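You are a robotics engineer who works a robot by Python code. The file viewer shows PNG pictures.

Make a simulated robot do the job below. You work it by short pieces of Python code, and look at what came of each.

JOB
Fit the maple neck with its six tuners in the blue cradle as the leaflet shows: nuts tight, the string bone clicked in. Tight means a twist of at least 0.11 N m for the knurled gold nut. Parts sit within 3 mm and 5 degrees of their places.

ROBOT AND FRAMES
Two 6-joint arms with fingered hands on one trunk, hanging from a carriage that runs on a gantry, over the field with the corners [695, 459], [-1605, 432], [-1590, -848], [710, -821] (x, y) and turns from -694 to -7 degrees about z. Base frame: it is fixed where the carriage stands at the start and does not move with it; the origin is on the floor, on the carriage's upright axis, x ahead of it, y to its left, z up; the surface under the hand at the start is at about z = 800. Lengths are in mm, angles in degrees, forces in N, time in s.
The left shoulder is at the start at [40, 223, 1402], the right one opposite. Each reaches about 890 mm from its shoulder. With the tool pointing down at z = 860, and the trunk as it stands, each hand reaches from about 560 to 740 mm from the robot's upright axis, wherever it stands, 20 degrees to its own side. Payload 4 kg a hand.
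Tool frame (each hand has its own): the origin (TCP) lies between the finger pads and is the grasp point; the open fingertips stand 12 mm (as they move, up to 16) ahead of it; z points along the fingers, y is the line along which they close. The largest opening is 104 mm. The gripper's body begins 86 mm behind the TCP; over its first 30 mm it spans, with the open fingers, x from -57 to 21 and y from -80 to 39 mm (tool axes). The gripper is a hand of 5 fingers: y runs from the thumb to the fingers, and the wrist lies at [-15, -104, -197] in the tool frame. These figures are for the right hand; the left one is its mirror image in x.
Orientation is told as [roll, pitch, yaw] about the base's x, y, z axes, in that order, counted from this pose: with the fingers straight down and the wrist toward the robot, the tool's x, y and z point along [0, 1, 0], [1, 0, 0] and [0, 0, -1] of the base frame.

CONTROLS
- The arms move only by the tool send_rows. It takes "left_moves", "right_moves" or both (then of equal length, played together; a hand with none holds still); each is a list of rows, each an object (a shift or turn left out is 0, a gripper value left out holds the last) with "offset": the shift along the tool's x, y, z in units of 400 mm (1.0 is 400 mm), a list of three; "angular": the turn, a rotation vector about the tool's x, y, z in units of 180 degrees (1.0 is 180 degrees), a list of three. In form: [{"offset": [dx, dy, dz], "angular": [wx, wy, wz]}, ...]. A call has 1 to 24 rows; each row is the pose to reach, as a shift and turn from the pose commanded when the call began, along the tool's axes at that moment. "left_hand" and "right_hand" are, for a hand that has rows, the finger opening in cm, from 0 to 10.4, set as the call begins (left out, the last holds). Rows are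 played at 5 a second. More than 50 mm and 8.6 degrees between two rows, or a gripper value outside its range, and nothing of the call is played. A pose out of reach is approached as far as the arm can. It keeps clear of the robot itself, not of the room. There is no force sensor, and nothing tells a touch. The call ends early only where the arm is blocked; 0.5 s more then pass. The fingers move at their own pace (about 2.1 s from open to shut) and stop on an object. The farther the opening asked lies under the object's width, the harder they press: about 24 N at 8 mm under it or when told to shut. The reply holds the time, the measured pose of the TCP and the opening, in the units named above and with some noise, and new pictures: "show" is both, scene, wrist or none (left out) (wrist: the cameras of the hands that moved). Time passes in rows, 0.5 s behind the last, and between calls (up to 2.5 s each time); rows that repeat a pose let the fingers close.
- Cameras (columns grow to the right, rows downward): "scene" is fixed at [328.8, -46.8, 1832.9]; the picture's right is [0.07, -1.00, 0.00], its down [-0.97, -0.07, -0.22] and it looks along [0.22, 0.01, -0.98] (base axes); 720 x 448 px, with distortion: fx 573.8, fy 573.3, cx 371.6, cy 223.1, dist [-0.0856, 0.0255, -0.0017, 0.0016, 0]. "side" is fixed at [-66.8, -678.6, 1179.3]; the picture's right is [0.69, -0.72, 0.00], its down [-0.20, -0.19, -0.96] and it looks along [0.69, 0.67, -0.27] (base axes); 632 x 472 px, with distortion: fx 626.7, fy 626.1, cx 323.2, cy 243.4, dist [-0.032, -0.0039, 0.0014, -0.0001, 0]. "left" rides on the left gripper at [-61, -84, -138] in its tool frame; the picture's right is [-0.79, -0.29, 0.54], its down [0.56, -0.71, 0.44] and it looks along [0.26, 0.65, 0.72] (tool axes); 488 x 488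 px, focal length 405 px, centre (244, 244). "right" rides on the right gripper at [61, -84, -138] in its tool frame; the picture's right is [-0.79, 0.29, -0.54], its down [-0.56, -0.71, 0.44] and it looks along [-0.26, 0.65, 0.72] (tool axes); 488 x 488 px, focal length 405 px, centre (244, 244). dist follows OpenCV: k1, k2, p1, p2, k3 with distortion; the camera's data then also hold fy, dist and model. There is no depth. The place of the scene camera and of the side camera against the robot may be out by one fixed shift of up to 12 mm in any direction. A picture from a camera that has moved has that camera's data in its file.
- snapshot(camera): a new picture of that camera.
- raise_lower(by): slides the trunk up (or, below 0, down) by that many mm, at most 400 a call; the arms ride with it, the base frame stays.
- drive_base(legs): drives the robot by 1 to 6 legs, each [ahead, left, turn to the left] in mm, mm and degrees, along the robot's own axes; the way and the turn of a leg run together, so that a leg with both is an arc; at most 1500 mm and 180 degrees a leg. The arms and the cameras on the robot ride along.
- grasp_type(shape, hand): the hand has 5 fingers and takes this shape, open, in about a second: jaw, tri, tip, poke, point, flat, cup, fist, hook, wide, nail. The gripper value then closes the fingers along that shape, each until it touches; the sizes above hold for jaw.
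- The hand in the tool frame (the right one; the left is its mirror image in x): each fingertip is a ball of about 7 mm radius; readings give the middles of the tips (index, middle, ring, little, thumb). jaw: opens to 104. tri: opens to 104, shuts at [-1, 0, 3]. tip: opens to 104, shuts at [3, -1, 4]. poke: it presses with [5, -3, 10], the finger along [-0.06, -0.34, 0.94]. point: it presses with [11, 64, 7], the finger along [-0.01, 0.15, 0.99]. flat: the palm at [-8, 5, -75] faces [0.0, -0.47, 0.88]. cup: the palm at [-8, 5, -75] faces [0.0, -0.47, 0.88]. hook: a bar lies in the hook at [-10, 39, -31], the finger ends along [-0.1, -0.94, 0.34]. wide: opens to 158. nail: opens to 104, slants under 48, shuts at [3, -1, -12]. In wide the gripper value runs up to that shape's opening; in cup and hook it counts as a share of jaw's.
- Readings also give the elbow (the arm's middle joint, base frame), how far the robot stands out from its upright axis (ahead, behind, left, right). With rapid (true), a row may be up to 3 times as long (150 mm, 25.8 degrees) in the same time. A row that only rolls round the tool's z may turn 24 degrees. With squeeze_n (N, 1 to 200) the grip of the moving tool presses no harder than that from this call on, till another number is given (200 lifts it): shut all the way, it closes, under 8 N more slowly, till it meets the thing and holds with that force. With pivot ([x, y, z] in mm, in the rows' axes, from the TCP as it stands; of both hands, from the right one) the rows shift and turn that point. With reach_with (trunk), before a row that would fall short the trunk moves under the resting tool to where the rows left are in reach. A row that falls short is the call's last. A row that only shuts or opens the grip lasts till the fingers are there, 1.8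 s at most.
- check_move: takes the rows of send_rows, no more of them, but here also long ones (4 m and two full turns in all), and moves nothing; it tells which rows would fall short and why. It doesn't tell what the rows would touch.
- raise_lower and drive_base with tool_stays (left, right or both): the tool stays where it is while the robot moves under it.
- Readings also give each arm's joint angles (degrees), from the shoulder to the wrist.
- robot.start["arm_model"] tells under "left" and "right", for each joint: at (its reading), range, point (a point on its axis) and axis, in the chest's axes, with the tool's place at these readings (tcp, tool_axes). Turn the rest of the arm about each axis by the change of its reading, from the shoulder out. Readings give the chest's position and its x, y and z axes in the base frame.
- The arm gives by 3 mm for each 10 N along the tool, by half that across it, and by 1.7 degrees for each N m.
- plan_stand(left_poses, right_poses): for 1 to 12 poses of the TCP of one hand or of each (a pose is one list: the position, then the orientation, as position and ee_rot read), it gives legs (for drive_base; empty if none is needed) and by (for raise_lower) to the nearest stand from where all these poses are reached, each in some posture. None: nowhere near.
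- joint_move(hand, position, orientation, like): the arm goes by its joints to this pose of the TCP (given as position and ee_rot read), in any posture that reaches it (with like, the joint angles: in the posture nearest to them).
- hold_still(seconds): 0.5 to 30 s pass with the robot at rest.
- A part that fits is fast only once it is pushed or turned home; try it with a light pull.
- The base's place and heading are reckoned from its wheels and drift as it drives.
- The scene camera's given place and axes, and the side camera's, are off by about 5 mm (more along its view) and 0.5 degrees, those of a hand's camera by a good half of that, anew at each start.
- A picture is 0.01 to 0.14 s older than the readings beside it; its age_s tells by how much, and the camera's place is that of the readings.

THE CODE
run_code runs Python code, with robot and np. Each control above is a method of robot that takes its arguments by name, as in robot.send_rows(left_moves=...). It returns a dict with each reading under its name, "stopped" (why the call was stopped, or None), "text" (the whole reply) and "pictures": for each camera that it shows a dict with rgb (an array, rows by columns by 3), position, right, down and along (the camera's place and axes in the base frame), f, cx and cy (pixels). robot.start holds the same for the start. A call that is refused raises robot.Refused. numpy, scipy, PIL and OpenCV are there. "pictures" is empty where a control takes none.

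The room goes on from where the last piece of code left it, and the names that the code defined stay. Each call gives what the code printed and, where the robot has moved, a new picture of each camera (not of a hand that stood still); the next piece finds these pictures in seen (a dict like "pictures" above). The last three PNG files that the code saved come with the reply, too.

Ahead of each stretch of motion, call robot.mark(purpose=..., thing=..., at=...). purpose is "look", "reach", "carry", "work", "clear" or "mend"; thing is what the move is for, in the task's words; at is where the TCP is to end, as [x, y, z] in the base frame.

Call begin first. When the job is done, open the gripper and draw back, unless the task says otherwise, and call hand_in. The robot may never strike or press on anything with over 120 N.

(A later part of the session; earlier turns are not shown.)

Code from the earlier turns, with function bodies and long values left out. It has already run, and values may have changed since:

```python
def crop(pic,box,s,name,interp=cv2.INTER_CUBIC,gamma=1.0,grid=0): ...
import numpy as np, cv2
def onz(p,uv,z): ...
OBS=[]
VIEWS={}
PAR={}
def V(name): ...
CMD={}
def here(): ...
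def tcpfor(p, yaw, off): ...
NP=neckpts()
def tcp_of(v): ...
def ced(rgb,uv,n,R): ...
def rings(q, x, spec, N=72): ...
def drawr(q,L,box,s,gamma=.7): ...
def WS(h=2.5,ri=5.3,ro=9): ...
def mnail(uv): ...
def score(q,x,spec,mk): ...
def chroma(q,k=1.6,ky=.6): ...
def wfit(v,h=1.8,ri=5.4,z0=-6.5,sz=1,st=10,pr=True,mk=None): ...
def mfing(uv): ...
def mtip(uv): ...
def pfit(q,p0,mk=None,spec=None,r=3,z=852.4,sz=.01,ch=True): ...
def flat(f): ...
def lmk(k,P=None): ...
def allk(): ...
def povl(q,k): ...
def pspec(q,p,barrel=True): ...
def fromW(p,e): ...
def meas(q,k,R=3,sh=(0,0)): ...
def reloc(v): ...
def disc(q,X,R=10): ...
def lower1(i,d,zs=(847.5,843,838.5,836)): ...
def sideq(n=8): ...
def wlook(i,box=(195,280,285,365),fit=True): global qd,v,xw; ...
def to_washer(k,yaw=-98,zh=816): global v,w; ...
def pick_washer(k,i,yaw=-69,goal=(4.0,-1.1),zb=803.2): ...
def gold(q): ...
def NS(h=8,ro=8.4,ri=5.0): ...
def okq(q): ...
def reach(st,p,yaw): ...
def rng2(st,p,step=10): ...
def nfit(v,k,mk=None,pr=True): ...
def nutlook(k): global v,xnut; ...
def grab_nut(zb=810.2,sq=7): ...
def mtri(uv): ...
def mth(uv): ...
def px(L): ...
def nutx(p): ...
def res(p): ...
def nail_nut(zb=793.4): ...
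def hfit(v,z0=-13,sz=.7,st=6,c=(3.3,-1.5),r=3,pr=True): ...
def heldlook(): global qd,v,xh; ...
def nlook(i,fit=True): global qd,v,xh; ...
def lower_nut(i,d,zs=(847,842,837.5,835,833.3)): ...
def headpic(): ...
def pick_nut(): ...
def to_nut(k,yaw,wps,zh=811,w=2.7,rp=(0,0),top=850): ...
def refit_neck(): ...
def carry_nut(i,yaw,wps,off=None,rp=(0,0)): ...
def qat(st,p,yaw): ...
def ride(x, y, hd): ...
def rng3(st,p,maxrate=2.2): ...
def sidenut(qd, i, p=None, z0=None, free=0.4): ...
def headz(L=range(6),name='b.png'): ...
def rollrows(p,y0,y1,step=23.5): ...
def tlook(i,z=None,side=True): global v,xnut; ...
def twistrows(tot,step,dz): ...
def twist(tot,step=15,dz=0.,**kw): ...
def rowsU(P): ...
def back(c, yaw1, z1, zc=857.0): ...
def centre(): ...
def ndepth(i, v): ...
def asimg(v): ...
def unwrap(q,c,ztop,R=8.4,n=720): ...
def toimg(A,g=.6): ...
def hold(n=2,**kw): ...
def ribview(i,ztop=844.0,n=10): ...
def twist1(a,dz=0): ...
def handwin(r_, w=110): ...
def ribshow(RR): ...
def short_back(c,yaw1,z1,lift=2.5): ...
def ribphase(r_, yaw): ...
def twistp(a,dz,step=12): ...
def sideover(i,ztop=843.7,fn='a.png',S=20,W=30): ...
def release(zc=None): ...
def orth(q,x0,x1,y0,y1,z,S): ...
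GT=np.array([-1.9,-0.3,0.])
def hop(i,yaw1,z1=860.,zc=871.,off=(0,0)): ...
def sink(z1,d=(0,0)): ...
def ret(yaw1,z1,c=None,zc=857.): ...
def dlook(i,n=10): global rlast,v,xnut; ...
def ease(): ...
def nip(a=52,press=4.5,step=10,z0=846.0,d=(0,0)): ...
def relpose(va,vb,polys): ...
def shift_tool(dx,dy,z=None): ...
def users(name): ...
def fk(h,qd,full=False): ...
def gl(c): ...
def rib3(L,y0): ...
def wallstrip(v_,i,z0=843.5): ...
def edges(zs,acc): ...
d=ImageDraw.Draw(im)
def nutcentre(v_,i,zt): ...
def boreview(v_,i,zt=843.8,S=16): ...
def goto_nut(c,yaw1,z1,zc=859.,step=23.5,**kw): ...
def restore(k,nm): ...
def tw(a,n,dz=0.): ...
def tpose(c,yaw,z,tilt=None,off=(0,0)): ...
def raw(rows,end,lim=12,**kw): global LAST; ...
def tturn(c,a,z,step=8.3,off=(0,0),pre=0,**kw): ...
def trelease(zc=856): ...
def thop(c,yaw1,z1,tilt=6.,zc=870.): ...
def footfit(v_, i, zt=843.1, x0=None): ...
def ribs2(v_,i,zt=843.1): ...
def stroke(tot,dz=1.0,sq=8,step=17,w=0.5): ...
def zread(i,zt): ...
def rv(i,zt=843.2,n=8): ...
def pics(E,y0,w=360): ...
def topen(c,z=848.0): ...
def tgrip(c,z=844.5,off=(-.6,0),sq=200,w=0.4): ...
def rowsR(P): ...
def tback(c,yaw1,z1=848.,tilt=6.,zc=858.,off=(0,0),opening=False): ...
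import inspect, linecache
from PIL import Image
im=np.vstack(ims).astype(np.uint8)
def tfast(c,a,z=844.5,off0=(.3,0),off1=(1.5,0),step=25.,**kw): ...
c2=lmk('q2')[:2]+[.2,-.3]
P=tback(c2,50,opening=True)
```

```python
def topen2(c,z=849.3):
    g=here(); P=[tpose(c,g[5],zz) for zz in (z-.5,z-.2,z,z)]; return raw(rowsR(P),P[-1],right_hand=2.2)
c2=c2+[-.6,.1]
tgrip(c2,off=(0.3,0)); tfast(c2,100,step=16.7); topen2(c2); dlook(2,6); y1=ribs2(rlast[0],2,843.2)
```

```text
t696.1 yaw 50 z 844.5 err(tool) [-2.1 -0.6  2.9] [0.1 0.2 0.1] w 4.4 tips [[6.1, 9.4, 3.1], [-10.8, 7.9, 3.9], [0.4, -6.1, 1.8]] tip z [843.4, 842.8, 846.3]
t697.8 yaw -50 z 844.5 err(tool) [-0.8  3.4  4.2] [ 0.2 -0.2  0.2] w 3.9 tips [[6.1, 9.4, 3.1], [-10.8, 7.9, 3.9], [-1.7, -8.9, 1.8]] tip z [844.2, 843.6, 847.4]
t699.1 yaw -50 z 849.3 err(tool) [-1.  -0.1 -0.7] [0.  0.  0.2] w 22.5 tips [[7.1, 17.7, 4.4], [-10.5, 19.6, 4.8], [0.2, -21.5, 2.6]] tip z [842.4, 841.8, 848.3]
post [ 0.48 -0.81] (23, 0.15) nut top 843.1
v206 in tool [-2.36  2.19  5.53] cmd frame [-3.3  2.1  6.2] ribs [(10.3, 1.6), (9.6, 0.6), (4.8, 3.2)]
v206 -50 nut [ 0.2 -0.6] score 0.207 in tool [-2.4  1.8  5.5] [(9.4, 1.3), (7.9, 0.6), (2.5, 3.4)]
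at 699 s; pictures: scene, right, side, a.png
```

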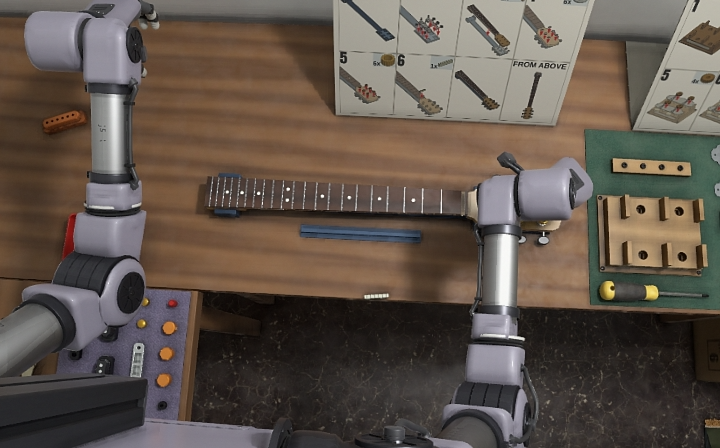

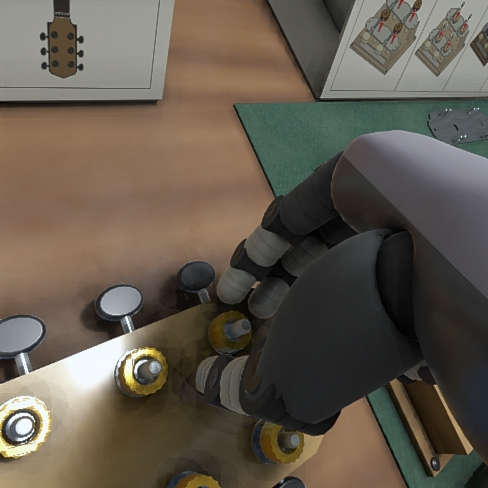

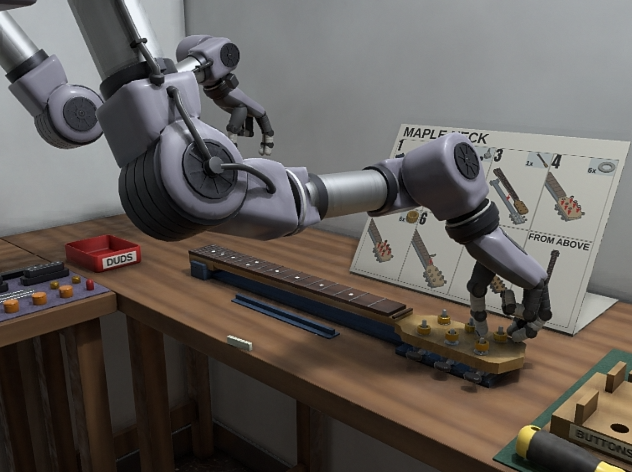

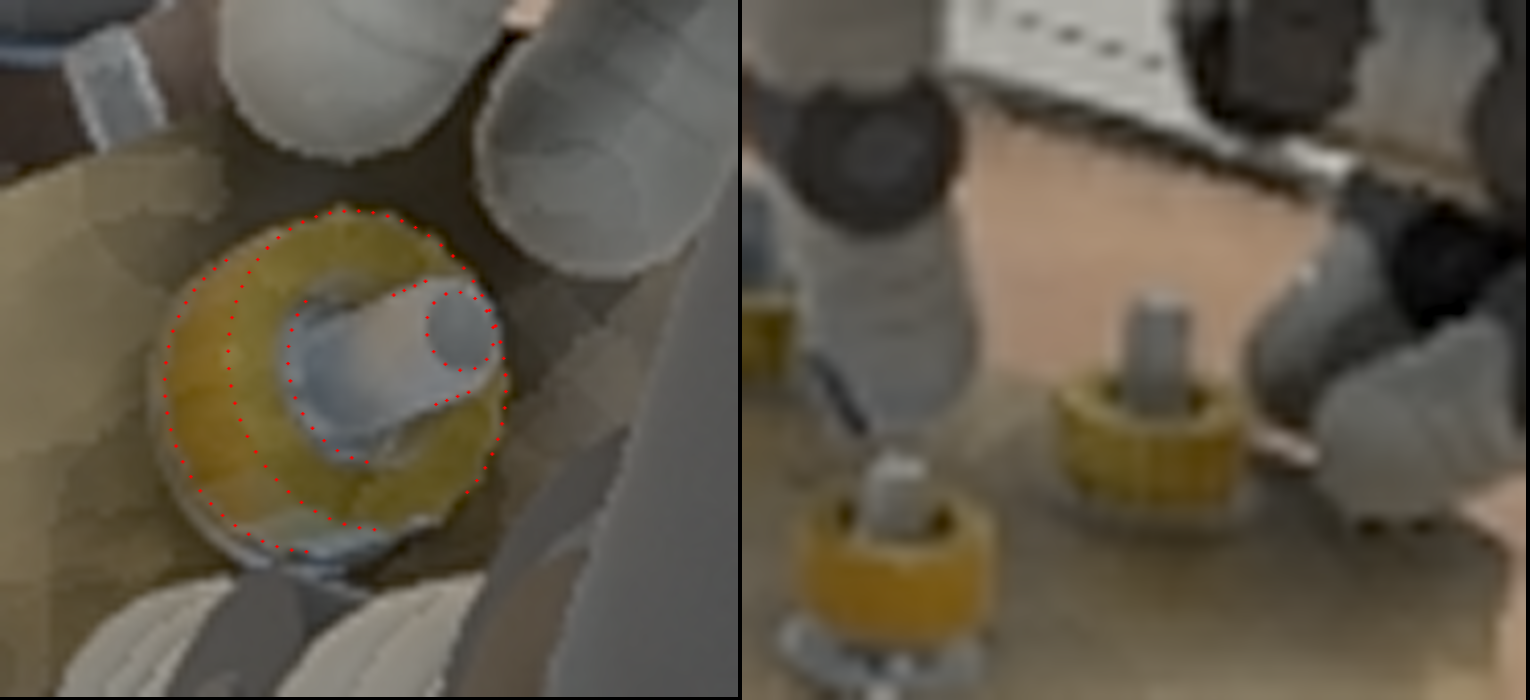

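```python
c2=c2+[0,-1.1]
def firm(c,i,y0,a,step,look=True):
    P=tback(c,y0); raw(rowsR(P),P[-1]); tgrip(c,off=(0.3,0)); tfast(c,a,step=step); topen2(c)
    if look: dlook(i,6); return ribs2(rlast[0],i,843.2)
y2=firm(c2,2,40,90,18)
```

```text
t701.2 yaw 40 z 848.0 err(tool) [-1.3  0.7  1.3] [0.1 0.2 0.1] w 22.9 tips [[7.1, 17.7, 4.4], [-10.2, 18.3, 4.2], [0.5, -18.9, 3.3]] tip z [843.0, 843.1, 847.9]
t703.2 yaw 40 z 844.5 err(tool) [-0.1 -2.2  3.1] [0.  0.4 0. ] w 6.7 tips [[6.0, 9.3, 4.6], [-9.7, 9.6, 4.9], [1.3, -3.7, 0.0]] tip z [842.3, 841.9, 848.2]
t704.8 yaw -50 z 844.5 err(tool) [0.2 2.4 6.6] [ 0.  -0.2  0.3] w 4.0 tips [[6.7, 5.0, 2.5], [-10.3, 6.6, 3.5], [-2.8, -7.7, 1.4]] tip z [847.8, 846.6, 850.2]
t705.9 yaw -50 z 849.3 err(tool) [-0.1  0.6 -1.3] [-0.2  0.2  0. ] w 22.2 tips [[6.4, 18.2, 4.1], [-9.6, 18.0, 4.0], [-0.1, -19.6, 3.3]] tip z [841.9, 842.0, 846.7]
post [ 0.48 -1.38] (23, 0.12) nut top 843.0
v207 in tool [-1.59  2.19  5.47] cmd frame [-1.7  2.8  6.8] ribs [(12.5, 2.8), (1.2, 0.9), (9.4, 3.2)]
v207 -50 nut [ 0.4 -1.1] score 0.207 in tool [-1.5  1.9  5.3] [(11.6, 2.7), (0.8, 0.9), (8.5, 3.2)]
at 706 s; pictures: scene, side, a.png
```

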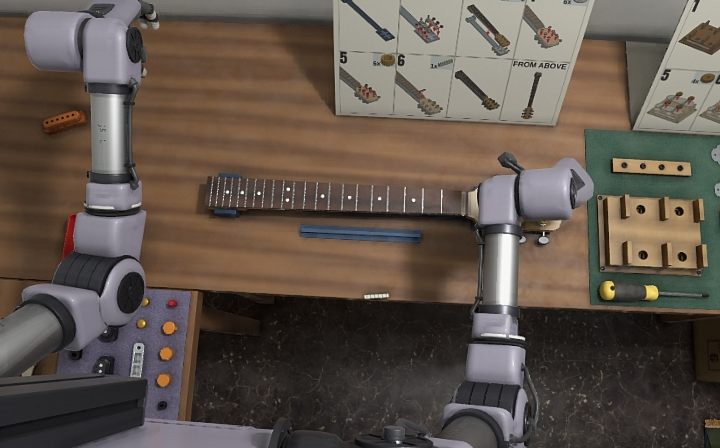

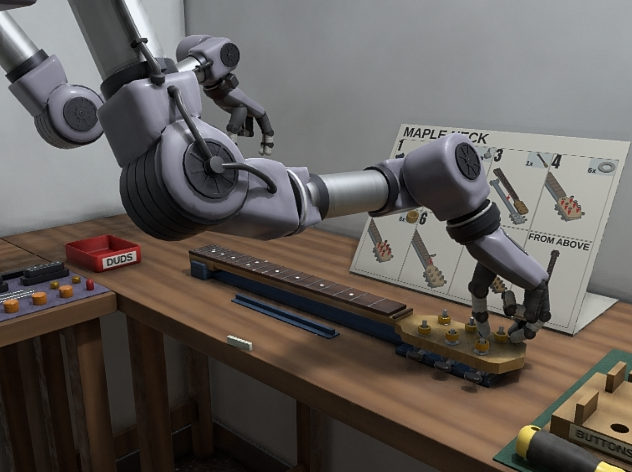

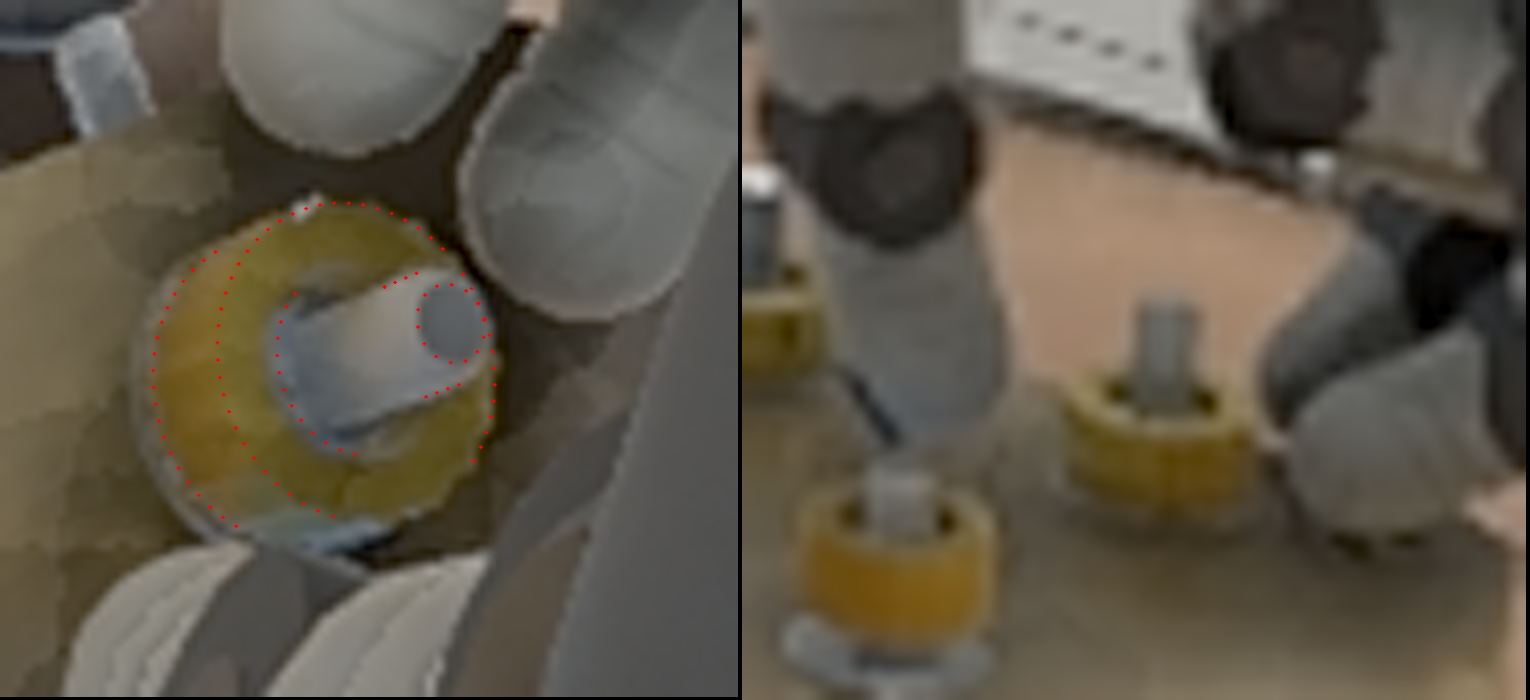

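```python
refit_neck()
print([(o[1],np.round(o[2],1)) for o in OBS if o[0]==y2[0]], PAR['n_'+y2[0]])
print(tcp_of(y2[0]), CMD)
```

```text
e0 [-2.5 -2. ] e1 [-2.1 -2. ] e2 [-2.1 -1.9] e3 [-2.  -1.7] e4 [-1.9 -1.8] e5 [-1.5 -1.7] e6 [-1.4 -2. ] e7 [-0.7 -1.7] e8 [-0.7 -1.8] 
[('q0', array([ 19.1, 425.3])), ('q1', array([151.1, 365.9]))] [ 0.51 -0.66  1.85 -0.1  -0.03 -0.01]
(array([ 620.58, -332.51,  848.66]), array([[ 0.76,  0.64, -0.07],
       [ 0.64, -0.76,  0.08],
       [-0.  , -0.1 , -0.99]])) {'p': array([ 620.97, -333.49,  849.3 ]), 'rpy': array([  0.,   6., -50.])}
at 706 s; pictures: none, as the robot has not moved
```

```python
for nm in VIEWS:
    if VIEWS[nm].get('cam')=='scene' or nm[0] in 'ts':
        os_=[o for o in OBS if o[0]==nm and o[1][0]=='e']
        if os_:
            q=V(nm); print(nm,[(o[1],tuple(np.round(onz(q,o[2],lmk(o[1])[2]).ravel()-lmk(o[1]),1)[:2].tolist())) for o in os_ if o[1] in('e0','e4','e8')])
print(list(VIEWS)[-5:], [np.round(lmk('e%d'%i),1) for i in (0,4,8)])
```

```text
s52 [('e4', (-0.4, -0.8))]
t52 [('e0', (0.1, -0.8)), ('e4', (0.4, -0.5)), ('e8', (0.8, -0.7))]
t125 [('e0', (0.2, -0.0)), ('e4', (-0.0, 0.0)), ('e8', (0.0, -0.0))]
t151 [('e0', (0.3, 0.1)), ('e4', (0.4, 0.2)), ('e8', (0.6, 0.2))]
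t160 [('e0', (-0.1, -0.1)), ('e4', (-0.2, -0.0)), ('e8', (-0.1, -0.1))]
t165 [('e0', (-0.0, -0.4)), ('e4', (-0.1, -0.1)), ('e8', (0.3, -0.4))]
t172 [('e0', (0.1, -0.2)), ('e4', (0.1, -0.0)), ('e8', (0.5, -0.2))]
t175 [('e0', (0.0, -0.9)), ('e4', (-0.3, -1.0))]
t187 [('e0', (-0.1, -0.4)), ('e4', (-0.0, -0.2))]
t210 [('e0', (0.0, -0.8)), ('e4', (-0.2, -0.4)), ('e8', (0.1, -0.7))]
t247 [('e0', (-2.5, -2.0)), ('e4', (-1.9, -1.8)), ('e8', (-0.7, -1.8))]
['v204', 'v205', 'v206', 'v207', 't247'] [array([591. , 230.1, 845.6]), array([582. , 121.2, 845.4]), array([ 594. , -101.5,  845.2])]
at 706 s; pictures: none, as the robot has not moved
```

```python
qa,qb=V('t210'),V('t247')
from PIL import ImageDraw
def pair(box,k,qa=qa,qb=qb,g=.7):
    return [crop(q,box,k,None,gamma=g) for q in (qa,qb)]
A=pair((195,165,265,225),10); B=pair((280,200,440,250),4.4)
im=Image.new('RGB',(1410,600+225)); im.paste(A[0],(0,0)); im.paste(A[1],(705,0)); im.paste(B[0],(0,605)); im.paste(B[1],(705,605)); im.save('a.png')
d=np.asarray(qb['rgb']).astype(float)-np.asarray(qa['rgb']).astype(float)
Image.fromarray(np.clip(128+d*3,0,255).astype(np.uint8)).crop((180,140,600,320)).resize((1680,720),Image.BICUBIC).save('b.png')
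print([k for k in PAR])
```

```text
Traceback (most recent call last):
  File "code274", line 6, in <module>
    im=Image.new('RGB',(1410,600+225)); im.paste(A[0],(0,0)); im.paste(A[1],(705,0)); im.paste(B[0],(0,605)); im.paste(B[1],(705,605)); im.save('a.png')
                                        ~~~~~~~~^^^^^^^^^^^^
ValueError: cannot determine region size; use 4-item box
at 706 s; pictures: none, as the robot has not moved
```

```python
def pim(a): return a if isinstance(a,Image.Image) else Image.fromarray(np.asarray(a).astype(np.uint8))
A=[pim(a) for a in A]; B=[pim(b) for b in B]
im=Image.new('RGB',(1410,600+225)); im.paste(A[0],(0,0)); im.paste(A[1],(705,0)); im.paste(B[0],(0,605)); im.paste(B[1],(705,605)); im.save('a.png')
d=np.asarray(qb['rgb']).astype(float)-np.asarray(qa['rgb']).astype(float)
Image.fromarray(np.clip(128+d*3,0,255).astype(np.uint8)).crop((180,140,600,320)).resize((1680,720),Image.BICUBIC).save('b.png')
print([k for k in PAR if not k.startswith('n_')])
```

```text
['cam_scene', 'cam_side', 'cam_right', 'cam_left', 'shift', 'cr', 'nk', 'sp', 'dz', 'dy', 'w0', 'w1', 'w2', 'w3', 'w4', 'w5', 'wz', 'stand0', 't6', 't5', 'stand2', 'stand3', 'stand4', 'stand5', 'q0', 'q1', 'q2', 'q3', 'q4', 'q5', 'qz', 'nk2', 'stand6', 'stand7']
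at 706 s; pictures: a.png, b.png
```

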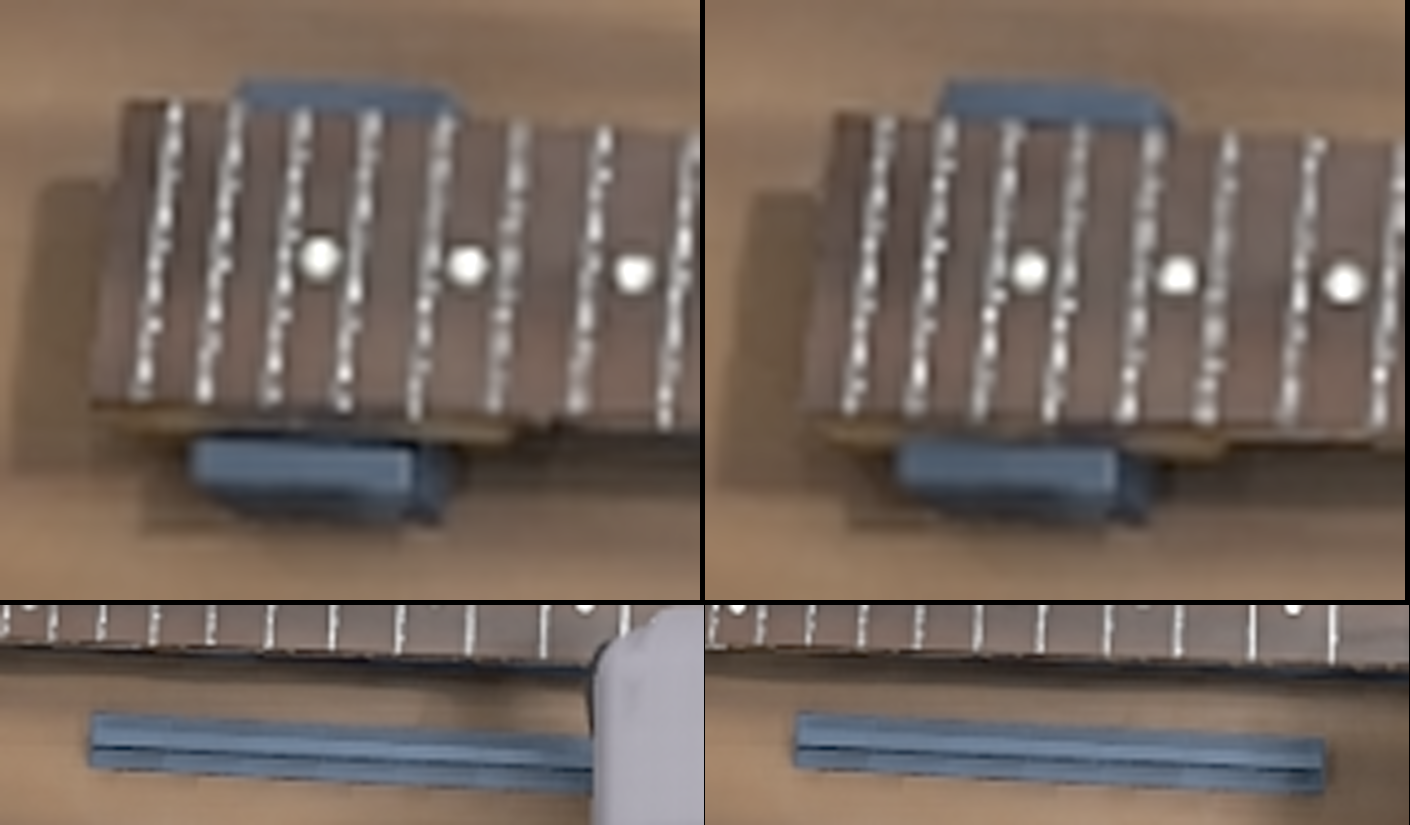

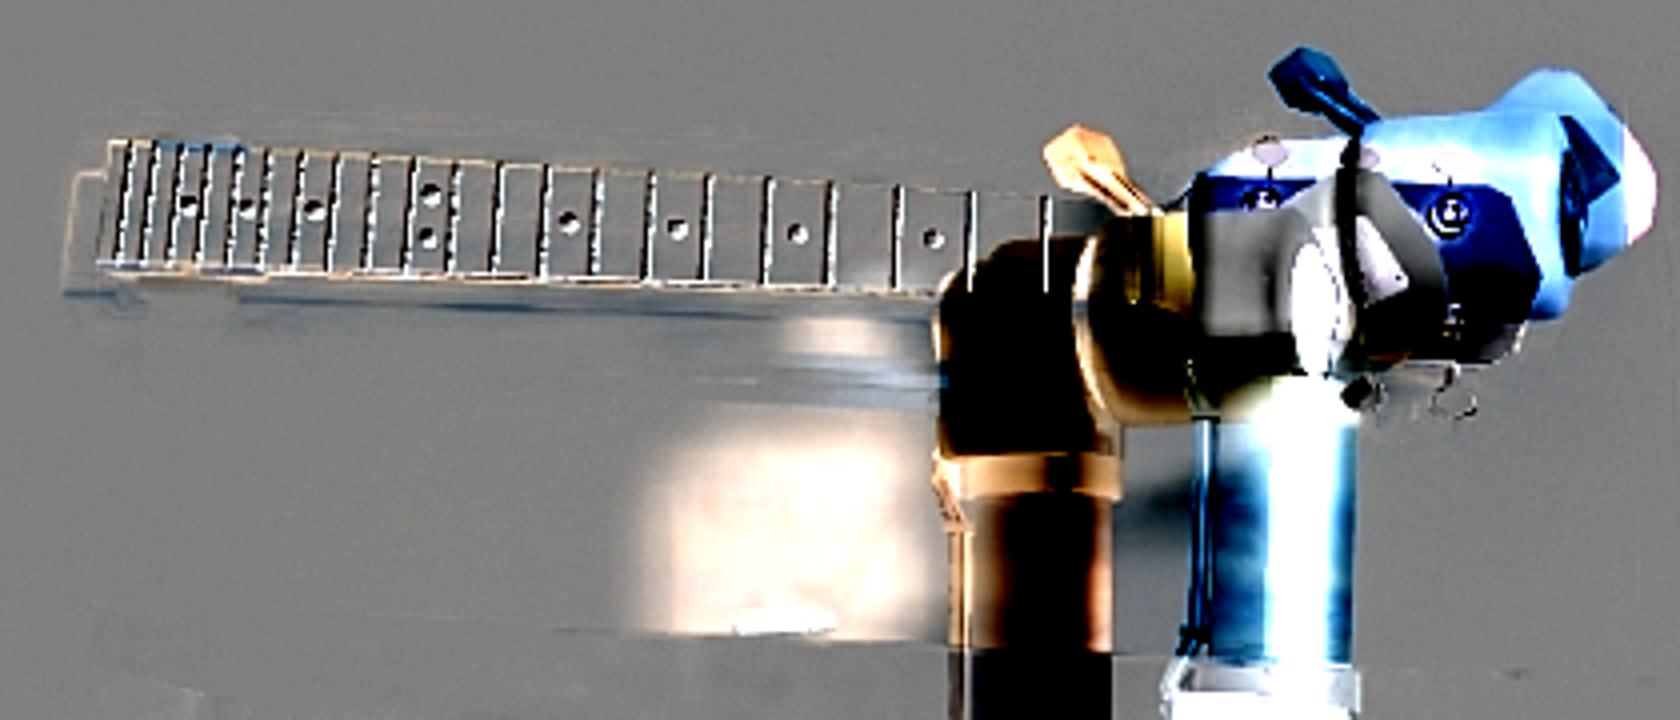

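```python
import re
def findsrc(name):
    out=[]
    for k in range(1,300):
        L=linecache.getlines('code%d'%k)
        for j,l in enumerate(L):
            if re.match(r'\s*def %s\('%name,l):
                blk=[l]; 
                for m in L[j+1:]:
                    if m.startswith((' ','\t')): blk.append(m)
                    else: break
                out.append((k,''.join(blk)))
    return out
for k,s_ in findsrc('lmk'): print(k,s_)
print({k:np.round(PAR[k],2) for k in ('cr','nk','nk2','sp','dz','dy','qz','stand7')})
print({k:np.round(v_,1) for k,v_ in NP.items()})
```

```text
9 def lmk(k,P=None):
    P=PAR if P is None else P
    if k[0]=='p': return grid6(*P['cr'],*P['sp'])[int(k[1])]
    if k[0]=='h': return grid6(*P['nk'],*P['sp'])[int(k[1])]
    if k[0]=='d':
        i=int(k[1]); n=P['nk']; return Rz(n[2])@[{3:1,4:-1}.get(i,0)*P['dz'][1],P['dy'][i],0]+[n[0],n[1],n[3]+P['dz'][0]]
    return P[k]

16 def lmk(k,P=None):
    P=PAR if P is None else P
    if k[0]=='p': return grid6(*P['cr'],*P['sp'])[int(k[1])]
    if k[0]=='h': return grid6(*P['nk'],*P['sp'])[int(k[1])]
    if k[0]=='d':
        i=int(k[1]); n=P['nk']; return Rz(n[2])@[{3:1,4:-1}.get(i,0)*P['dz'][1],P['dy'][i],0]+[n[0],n[1],n[3]+P['dz'][0]]
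    if k[0]=='w': return np.r_[P[k],P['wz']]
    return P[k]

115 def lmk(k,P=None):
    P=PAR if P is None else P
    if k[0]=='q': return np.r_[P[k],P['qz']]
    if k[0]=='e': t,Q=pose6(P['nk2']); return t+Q@NP['d'+k[1:]]
    return lmk0(k,P)

{'cr': array([ 596.01, -294.09,    0.58,  811.4 ]), 'nk': array([ 712.95, -290.35,    0.61,  814.33]), 'nk2': array([ 595.69, -290.75,  833.97,    0.06,   -0.03,    0.52]), 'sp': array([47.99, 42.01]), 'dz': array([11.03, 10.  ]), 'dy': array([520.84, 494.07, 464.05, 412.08, 412.09, 350.2 , 302.69, 249.22, 189.24]), 'qz': array([852.31]), 'stand7': array([-0.99, -0.14, -0.1 ])}
{'h0': array([24., 42.,  0.]), 'h1': array([24.,  0.,  0.]), 'h2': array([ 24., -42.,   0.]), 'h3': array([-24.,  42.,   0.]), 'h4': array([-24.,   0.,   0.]), 'h5': array([-24., -42.,   0.]), 'd0': array([  0. , 520.8,  11. ]), 'd1': array([  0. , 494.1,  11. ]), 'd2': array([  0., 464.,  11.]), 'd3': array([ 10. , 412.1,  11. ]), 'd4': array([-10. , 412.1,  11. ]), 'd5': array([  0. , 350.2,  11. ]), 'd6': array([  0. , 302.7,  11. ]), 'd7': array([  0. , 249.2,  11. ]), 'd8': array([  0. , 189.2,  11. ])}
at 706 s; pictures: none, as the robot has not moved
```

```python
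c2=c2+[0,-.7]
robot.mark(purpose="work",thing="knurled gold nut",at=[float(c2[0]),float(c2[1]),845])
y3=firm(c2,2,0,50,17)
```

```text
t707.7 yaw 0 z 848.0 err(tool) [ 1.  -0.6  0.4] [0.  0.1 0.1] w 21.6 tips [[6.4, 18.2, 4.1], [-9.6, 18.0, 4.0], [-0.2, -18.9, 3.1]] tip z [842.5, 842.6, 847.4]
t709.6 yaw 0 z 844.5 err(tool) [-0.2  1.2  4.4] [0. 0. 0.] w 6.3 tips [[6.3, 8.8, 4.1], [-10.1, 8.7, 3.4], [1.1, -7.0, 0.8]] tip z [843.7, 844.4, 848.6]
t710.8 yaw -50 z 844.5 err(tool) [1.6 2.8 5. ] [0.1 0.1 0.2] w 4.0 tips [[5.9, 5.0, 2.8], [-10.8, 8.2, 3.8], [-0.7, -8.8, 1.7]] tip z [845.9, 844.6, 848.4]
t712.1 yaw -50 z 849.3 err(tool) [ 0.1  1.1 -1.3] [-0.2  0.3  0. ] w 26.4 tips [[6.4, 19.3, 3.1], [-10.2, 18.3, 4.7], [-0.3, -24.1, 3.9]] tip z [842.8, 841.3, 846.5]
post [ 0.39 -1.03] (24, 0.12) nut top 842.9
v208 in tool [-1.61  0.68  4.91] cmd frame [-1.5  1.8  6.2] ribs [(11.5, 1.3), (11.7, 0.8), (10.6, 3.7)]
v208 -50 nut [ 0.3 -0.8] score 0.217 in tool [-1.5  0.4  4.6] [(11.1, 1.2), (11.0, 0.8), (9.9, 3.8)]
at 712 s; pictures: scene, right, side, a.png
```

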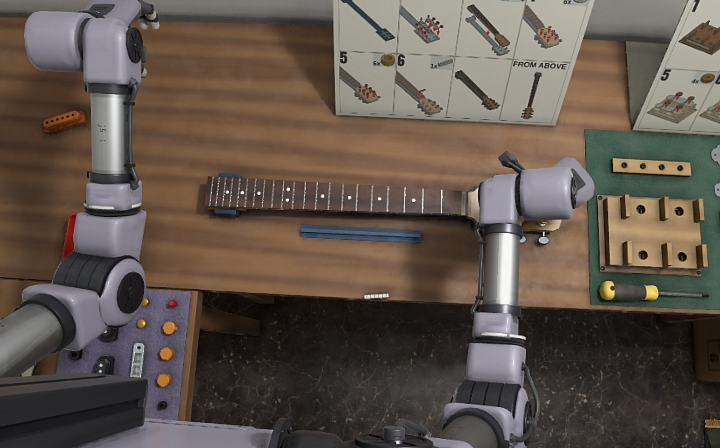

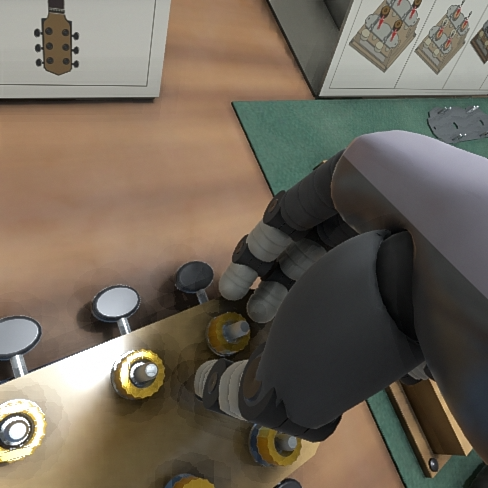

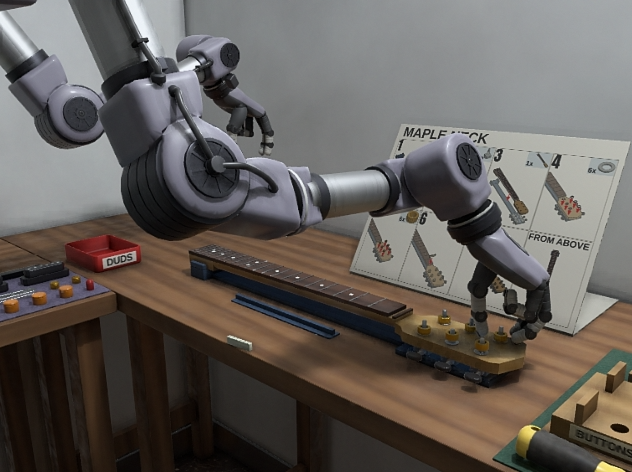

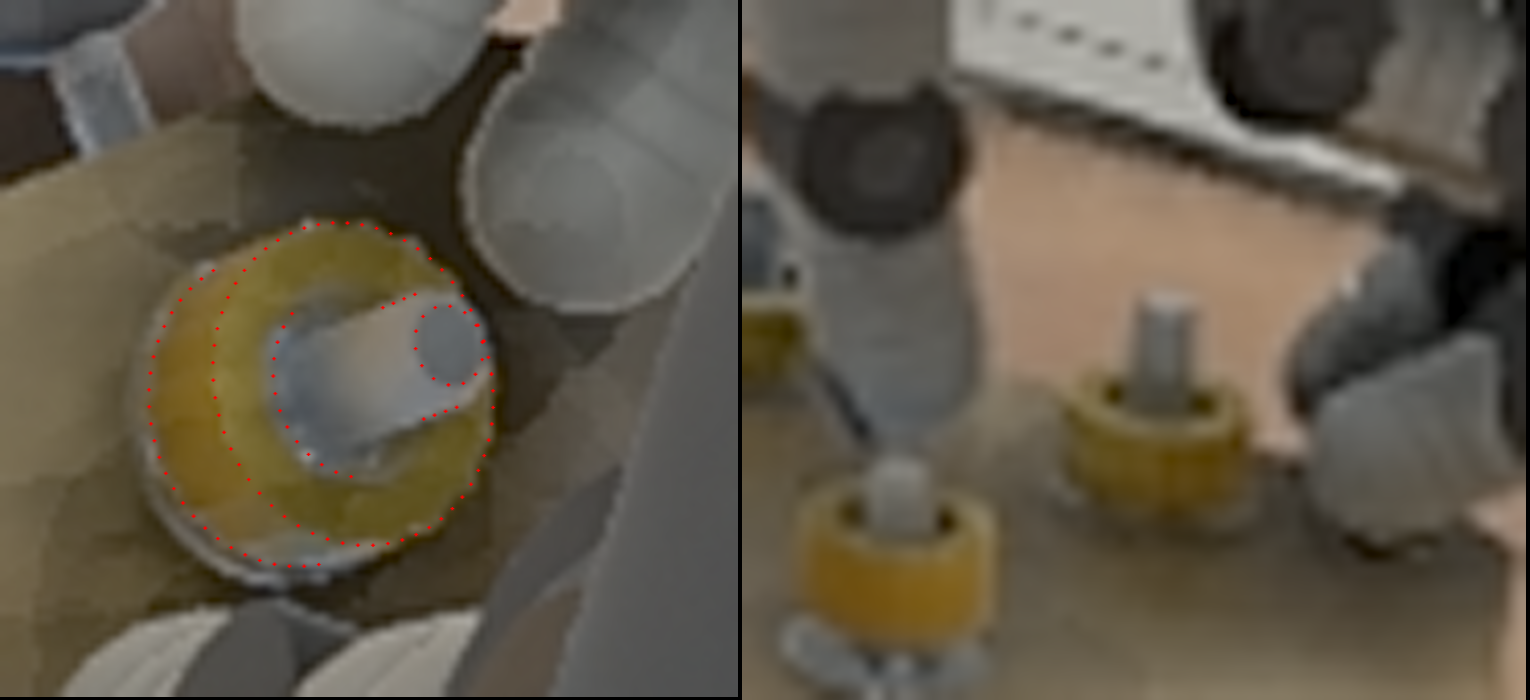

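```python
c5=lmk('q5')[:2]+[.2,-1.4]
robot.mark(purpose="reach",thing="knurled gold nut",at=[float(c5[0]),float(c5[1]),850])
def hopto(c,i):
    P=thop(c,55,860.,tilt=0.)[:-2]; P.append(np.r_[tcpfor(np.r_[c,0],55,GT)[:2],860,0,0,55]); raw(rowsR(P),P[-1]); tlook(i)
hopto(c5,5)
```

```text
t714.7 yaw 55 z 860.0 err(tool) [-0.6  0.6  0.3] [ 0.2 -0.1  0.3] w 22.4 tips [[7.1, 18.0, 4.1], [-10.2, 18.3, 4.7], [-0.6, -19.2, 3.3]] tip z [856.2, 855.6, 857.0]
v209 ['q3', 'q4', 'e8'] nut-post [ 0.26 -1.36] (27, 0.19) in tool [-2.61 -0.73 12.77] tcp-cmd [-0.25  0.74  0.38]
at 715 s; pictures: scene, right, side, a.png
```

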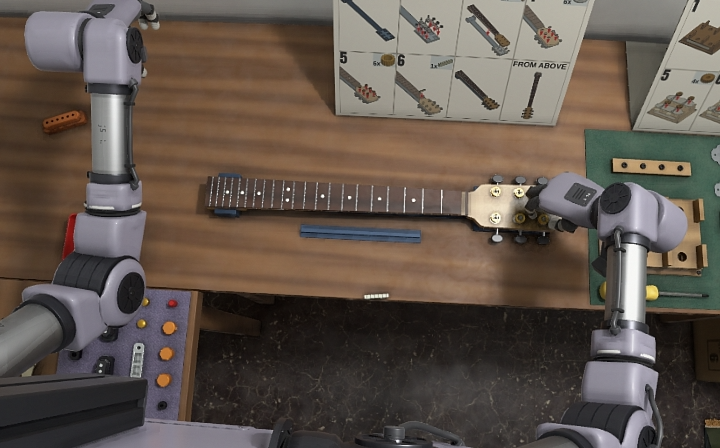

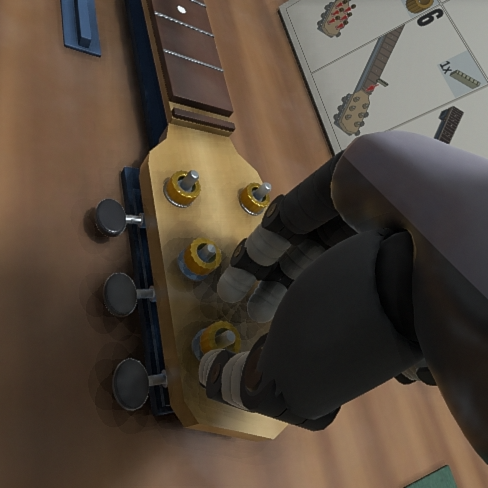

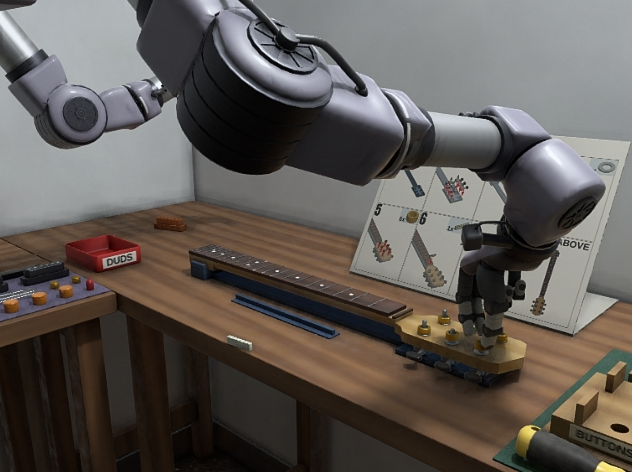

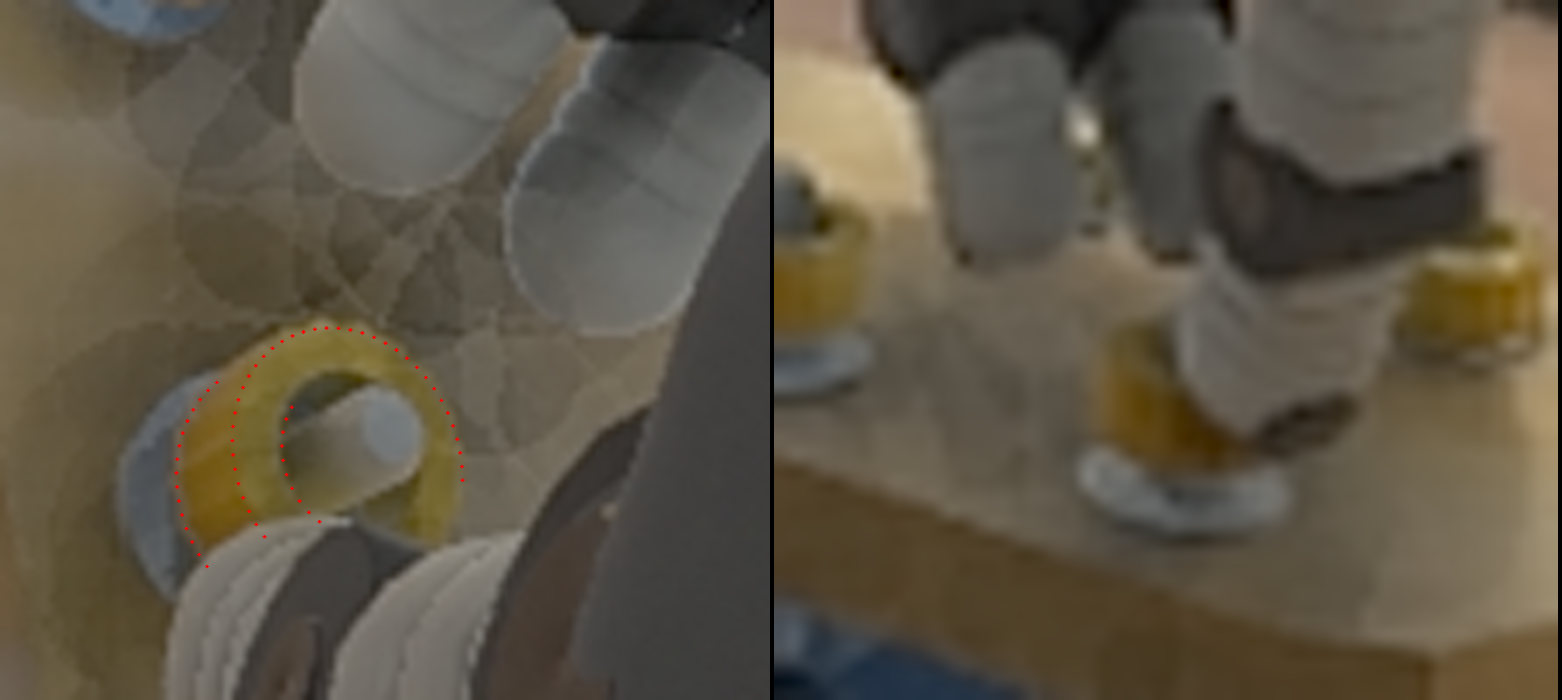

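```python
c5=c5+[.4,-.3]
robot.mark(purpose="work",thing="knurled gold nut",at=[float(c5[0]),float(c5[1]),848.5])
sink(849.2,(.4,-.3)); stroke(215,1.0); ret(55,848.6,c=c5); stroke(215,0.8); ret(55,848.4,c=c5); stroke(215,0.8); ret(55,848.2,c=c5); dlook(5,6)
```

```text
t715.6 yaw 55 z 849.2 err(tool) [-0.8  0.9  0.4] [ 0.2 -0.1  0.1] w 22.4 tips [[7.1, 18.0, 4.1], [-10.2, 18.3, 4.7], [-0.6, -19.2, 3.3]] tip z [845.5, 844.9, 846.3]
t719.9 yaw -160 z 848.2 err(tool) [ 0.4 -0.1 -1.9] [0.4 0.  0.1] w 10.7 tips [[6.4, 8.7, 3.0], [-10.6, 10.0, 3.1], [-1.1, -14.2, 2.7]] tip z [843.3, 843.2, 843.6]
t724.4 yaw 55 z 848.6 err(tool) [-0.7 -0.9 -0.2] [0.1 0.3 0.1] w 23.4 tips [[6.8, 17.6, 4.2], [-10.0, 18.9, 3.5], [0.3, -19.3, 2.7]] tip z [844.2, 844.9, 845.7]
t729.1 yaw -160 z 847.8 err(tool) [-1.4  0.  -1.7] [0.4 0.2 0.1] w 12.4 tips [[6.5, 12.1, 2.7], [-9.6, 10.9, 2.3], [1.2, -13.6, 2.9]] tip z [843.4, 843.8, 843.2]
t733.7 yaw 55 z 848.4 err(tool) [-0.3  0.2 -0.3] [ 0.  -0.3 -0.1] w 21.2 tips [[6.8, 17.8, 3.6], [-9.6, 17.5, 3.7], [0.7, -19.1, 3.5]] tip z [844.5, 844.4, 844.6]
t738.1 yaw -160 z 847.6 err(tool) [ 1.2 -0.9 -1.7] [0.2 0.  0. ] w 11.0 tips [[5.5, 10.4, 4.2], [-10.3, 11.0, 3.4], [0.0, -12.7, 3.3]] tip z [841.7, 842.5, 842.6]
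t742.6 yaw 55 z 848.2 err(tool) [-1.3 -0.7 -1.3] [-0.2  0.1  0.1] w 22.7 tips [[7.0, 18.6, 3.5], [-10.1, 17.2, 1.9], [0.0, -18.8, 3.7]] tip z [843.4, 845.0, 843.2]
post [ 0.64 -1.22] (16, 0.22) nut top 844.7
v210 in tool [-1.93  1.31  4.49] cmd frame [-3.2  0.6  5.8] ribs [(2.4, 1.3), (10.7, 0.5), (18.5, 3.0)]
at 743 s; pictures: scene, right, side, a.png
```

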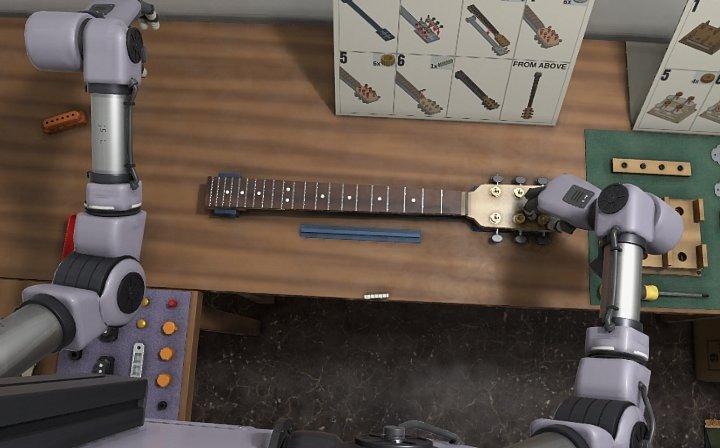

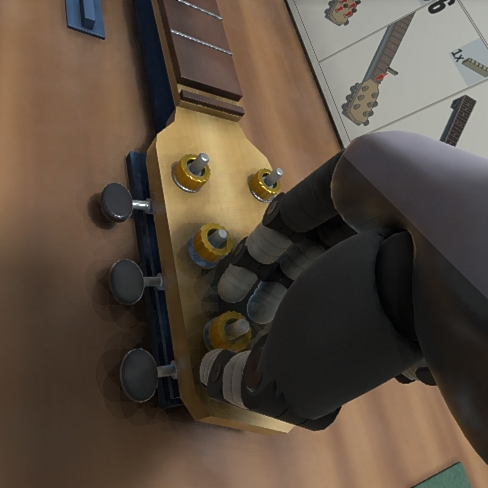

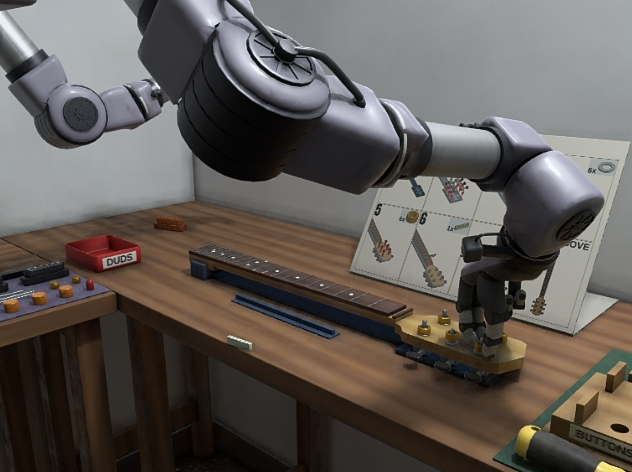

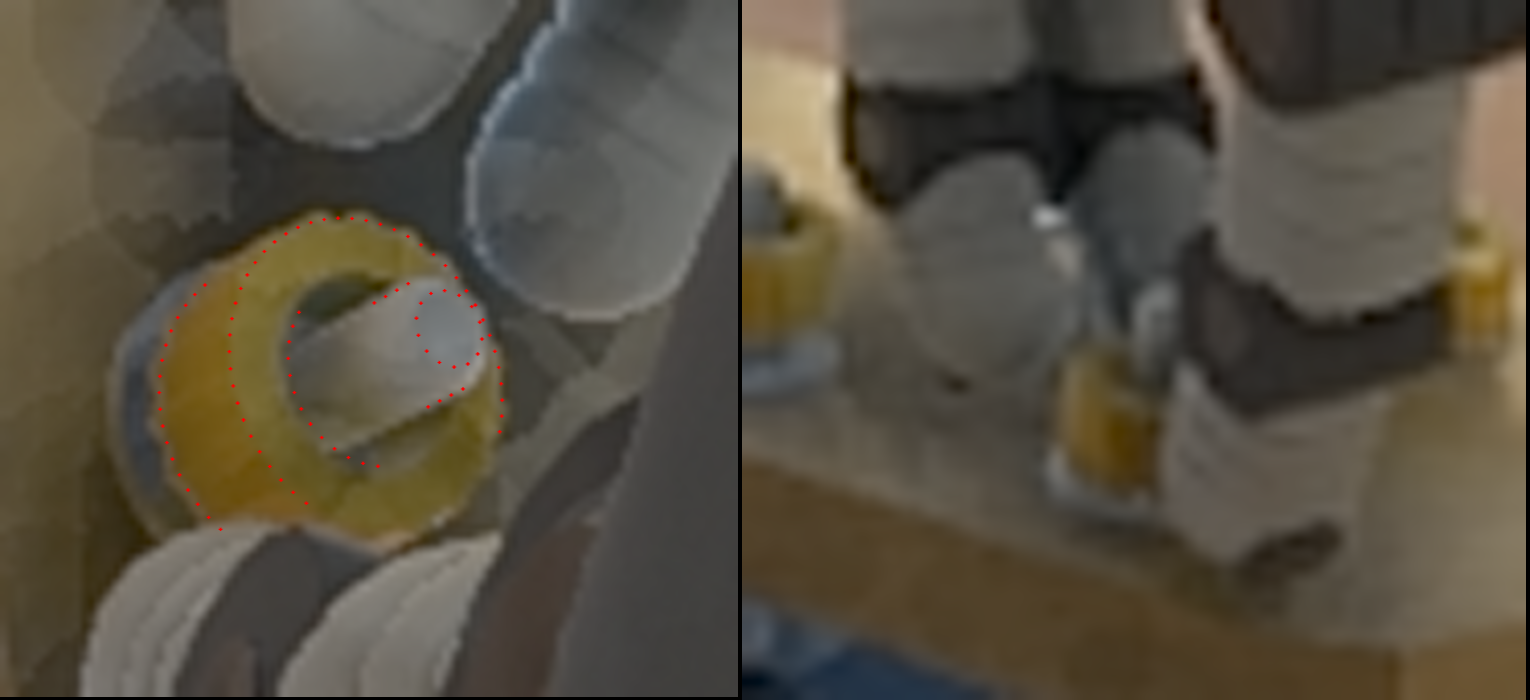

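```python
stroke(215,0.8); ret(55,847.8,c=c5); stroke(215,0.9)
P=tback(c5,40,opening=True); raw(rowsR(P),P[-1],right_hand=2.2); dlook(5,6); z0=ribs2(rlast[0],5,843.2)
```

```text
t747.2 yaw -160 z 847.4 err(tool) [-0.  -1.6 -0.4] [ 0.   0.2 -0.1] w 12.7 tips [[6.9, 12.3, 2.9], [-9.1, 11.3, 2.6], [0.8, -12.2, 2.0]] tip z [844.1, 844.4, 845.0]
t751.6 yaw 55 z 847.8 err(tool) [-1.1  0.1 -1.6] [-0.2  0.   0. ] w 23.5 tips [[6.2, 18.8, 3.3], [-9.9, 17.9, 3.5], [-0.1, -18.5, 3.1]] tip z [842.9, 842.7, 843.1]
t756.2 yaw -160 z 846.9 err(tool) [ 1.3 -0.9 -1.5] [ 0.4  0.  -0.3] w 6.0 tips [[5.7, 5.8, 3.2], [-9.7, 9.2, 4.1], [2.3, -7.8, 1.5]] tip z [842.2, 841.3, 843.9]
t760.9 yaw 40 z 848.0 err(tool) [-0.1  0.3  0.6] [0.3 0.  0. ] w 22.2 tips [[7.0, 17.2, 4.3], [-10.0, 17.6, 3.9], [0.1, -19.0, 2.6]] tip z [842.5, 842.9, 848.0]
post [-0.04 -0.03] (26, 0.14) nut top 843.2
v211 in tool [-0.69 -0.04  3.46] cmd frame [-0.8  0.2  2.8] ribs [(1.6, 1.9), (6.7, 1.4), (17.9, 2.5)]
v211 40 nut [-0.1 -0.7] score 0.214 in tool [-1.2 -0.5  3.5] [(0.5, 0.7), (2.3, 1.2), (13.2, 2.5)]
at 761 s; pictures: scene, right, side, a.png
```

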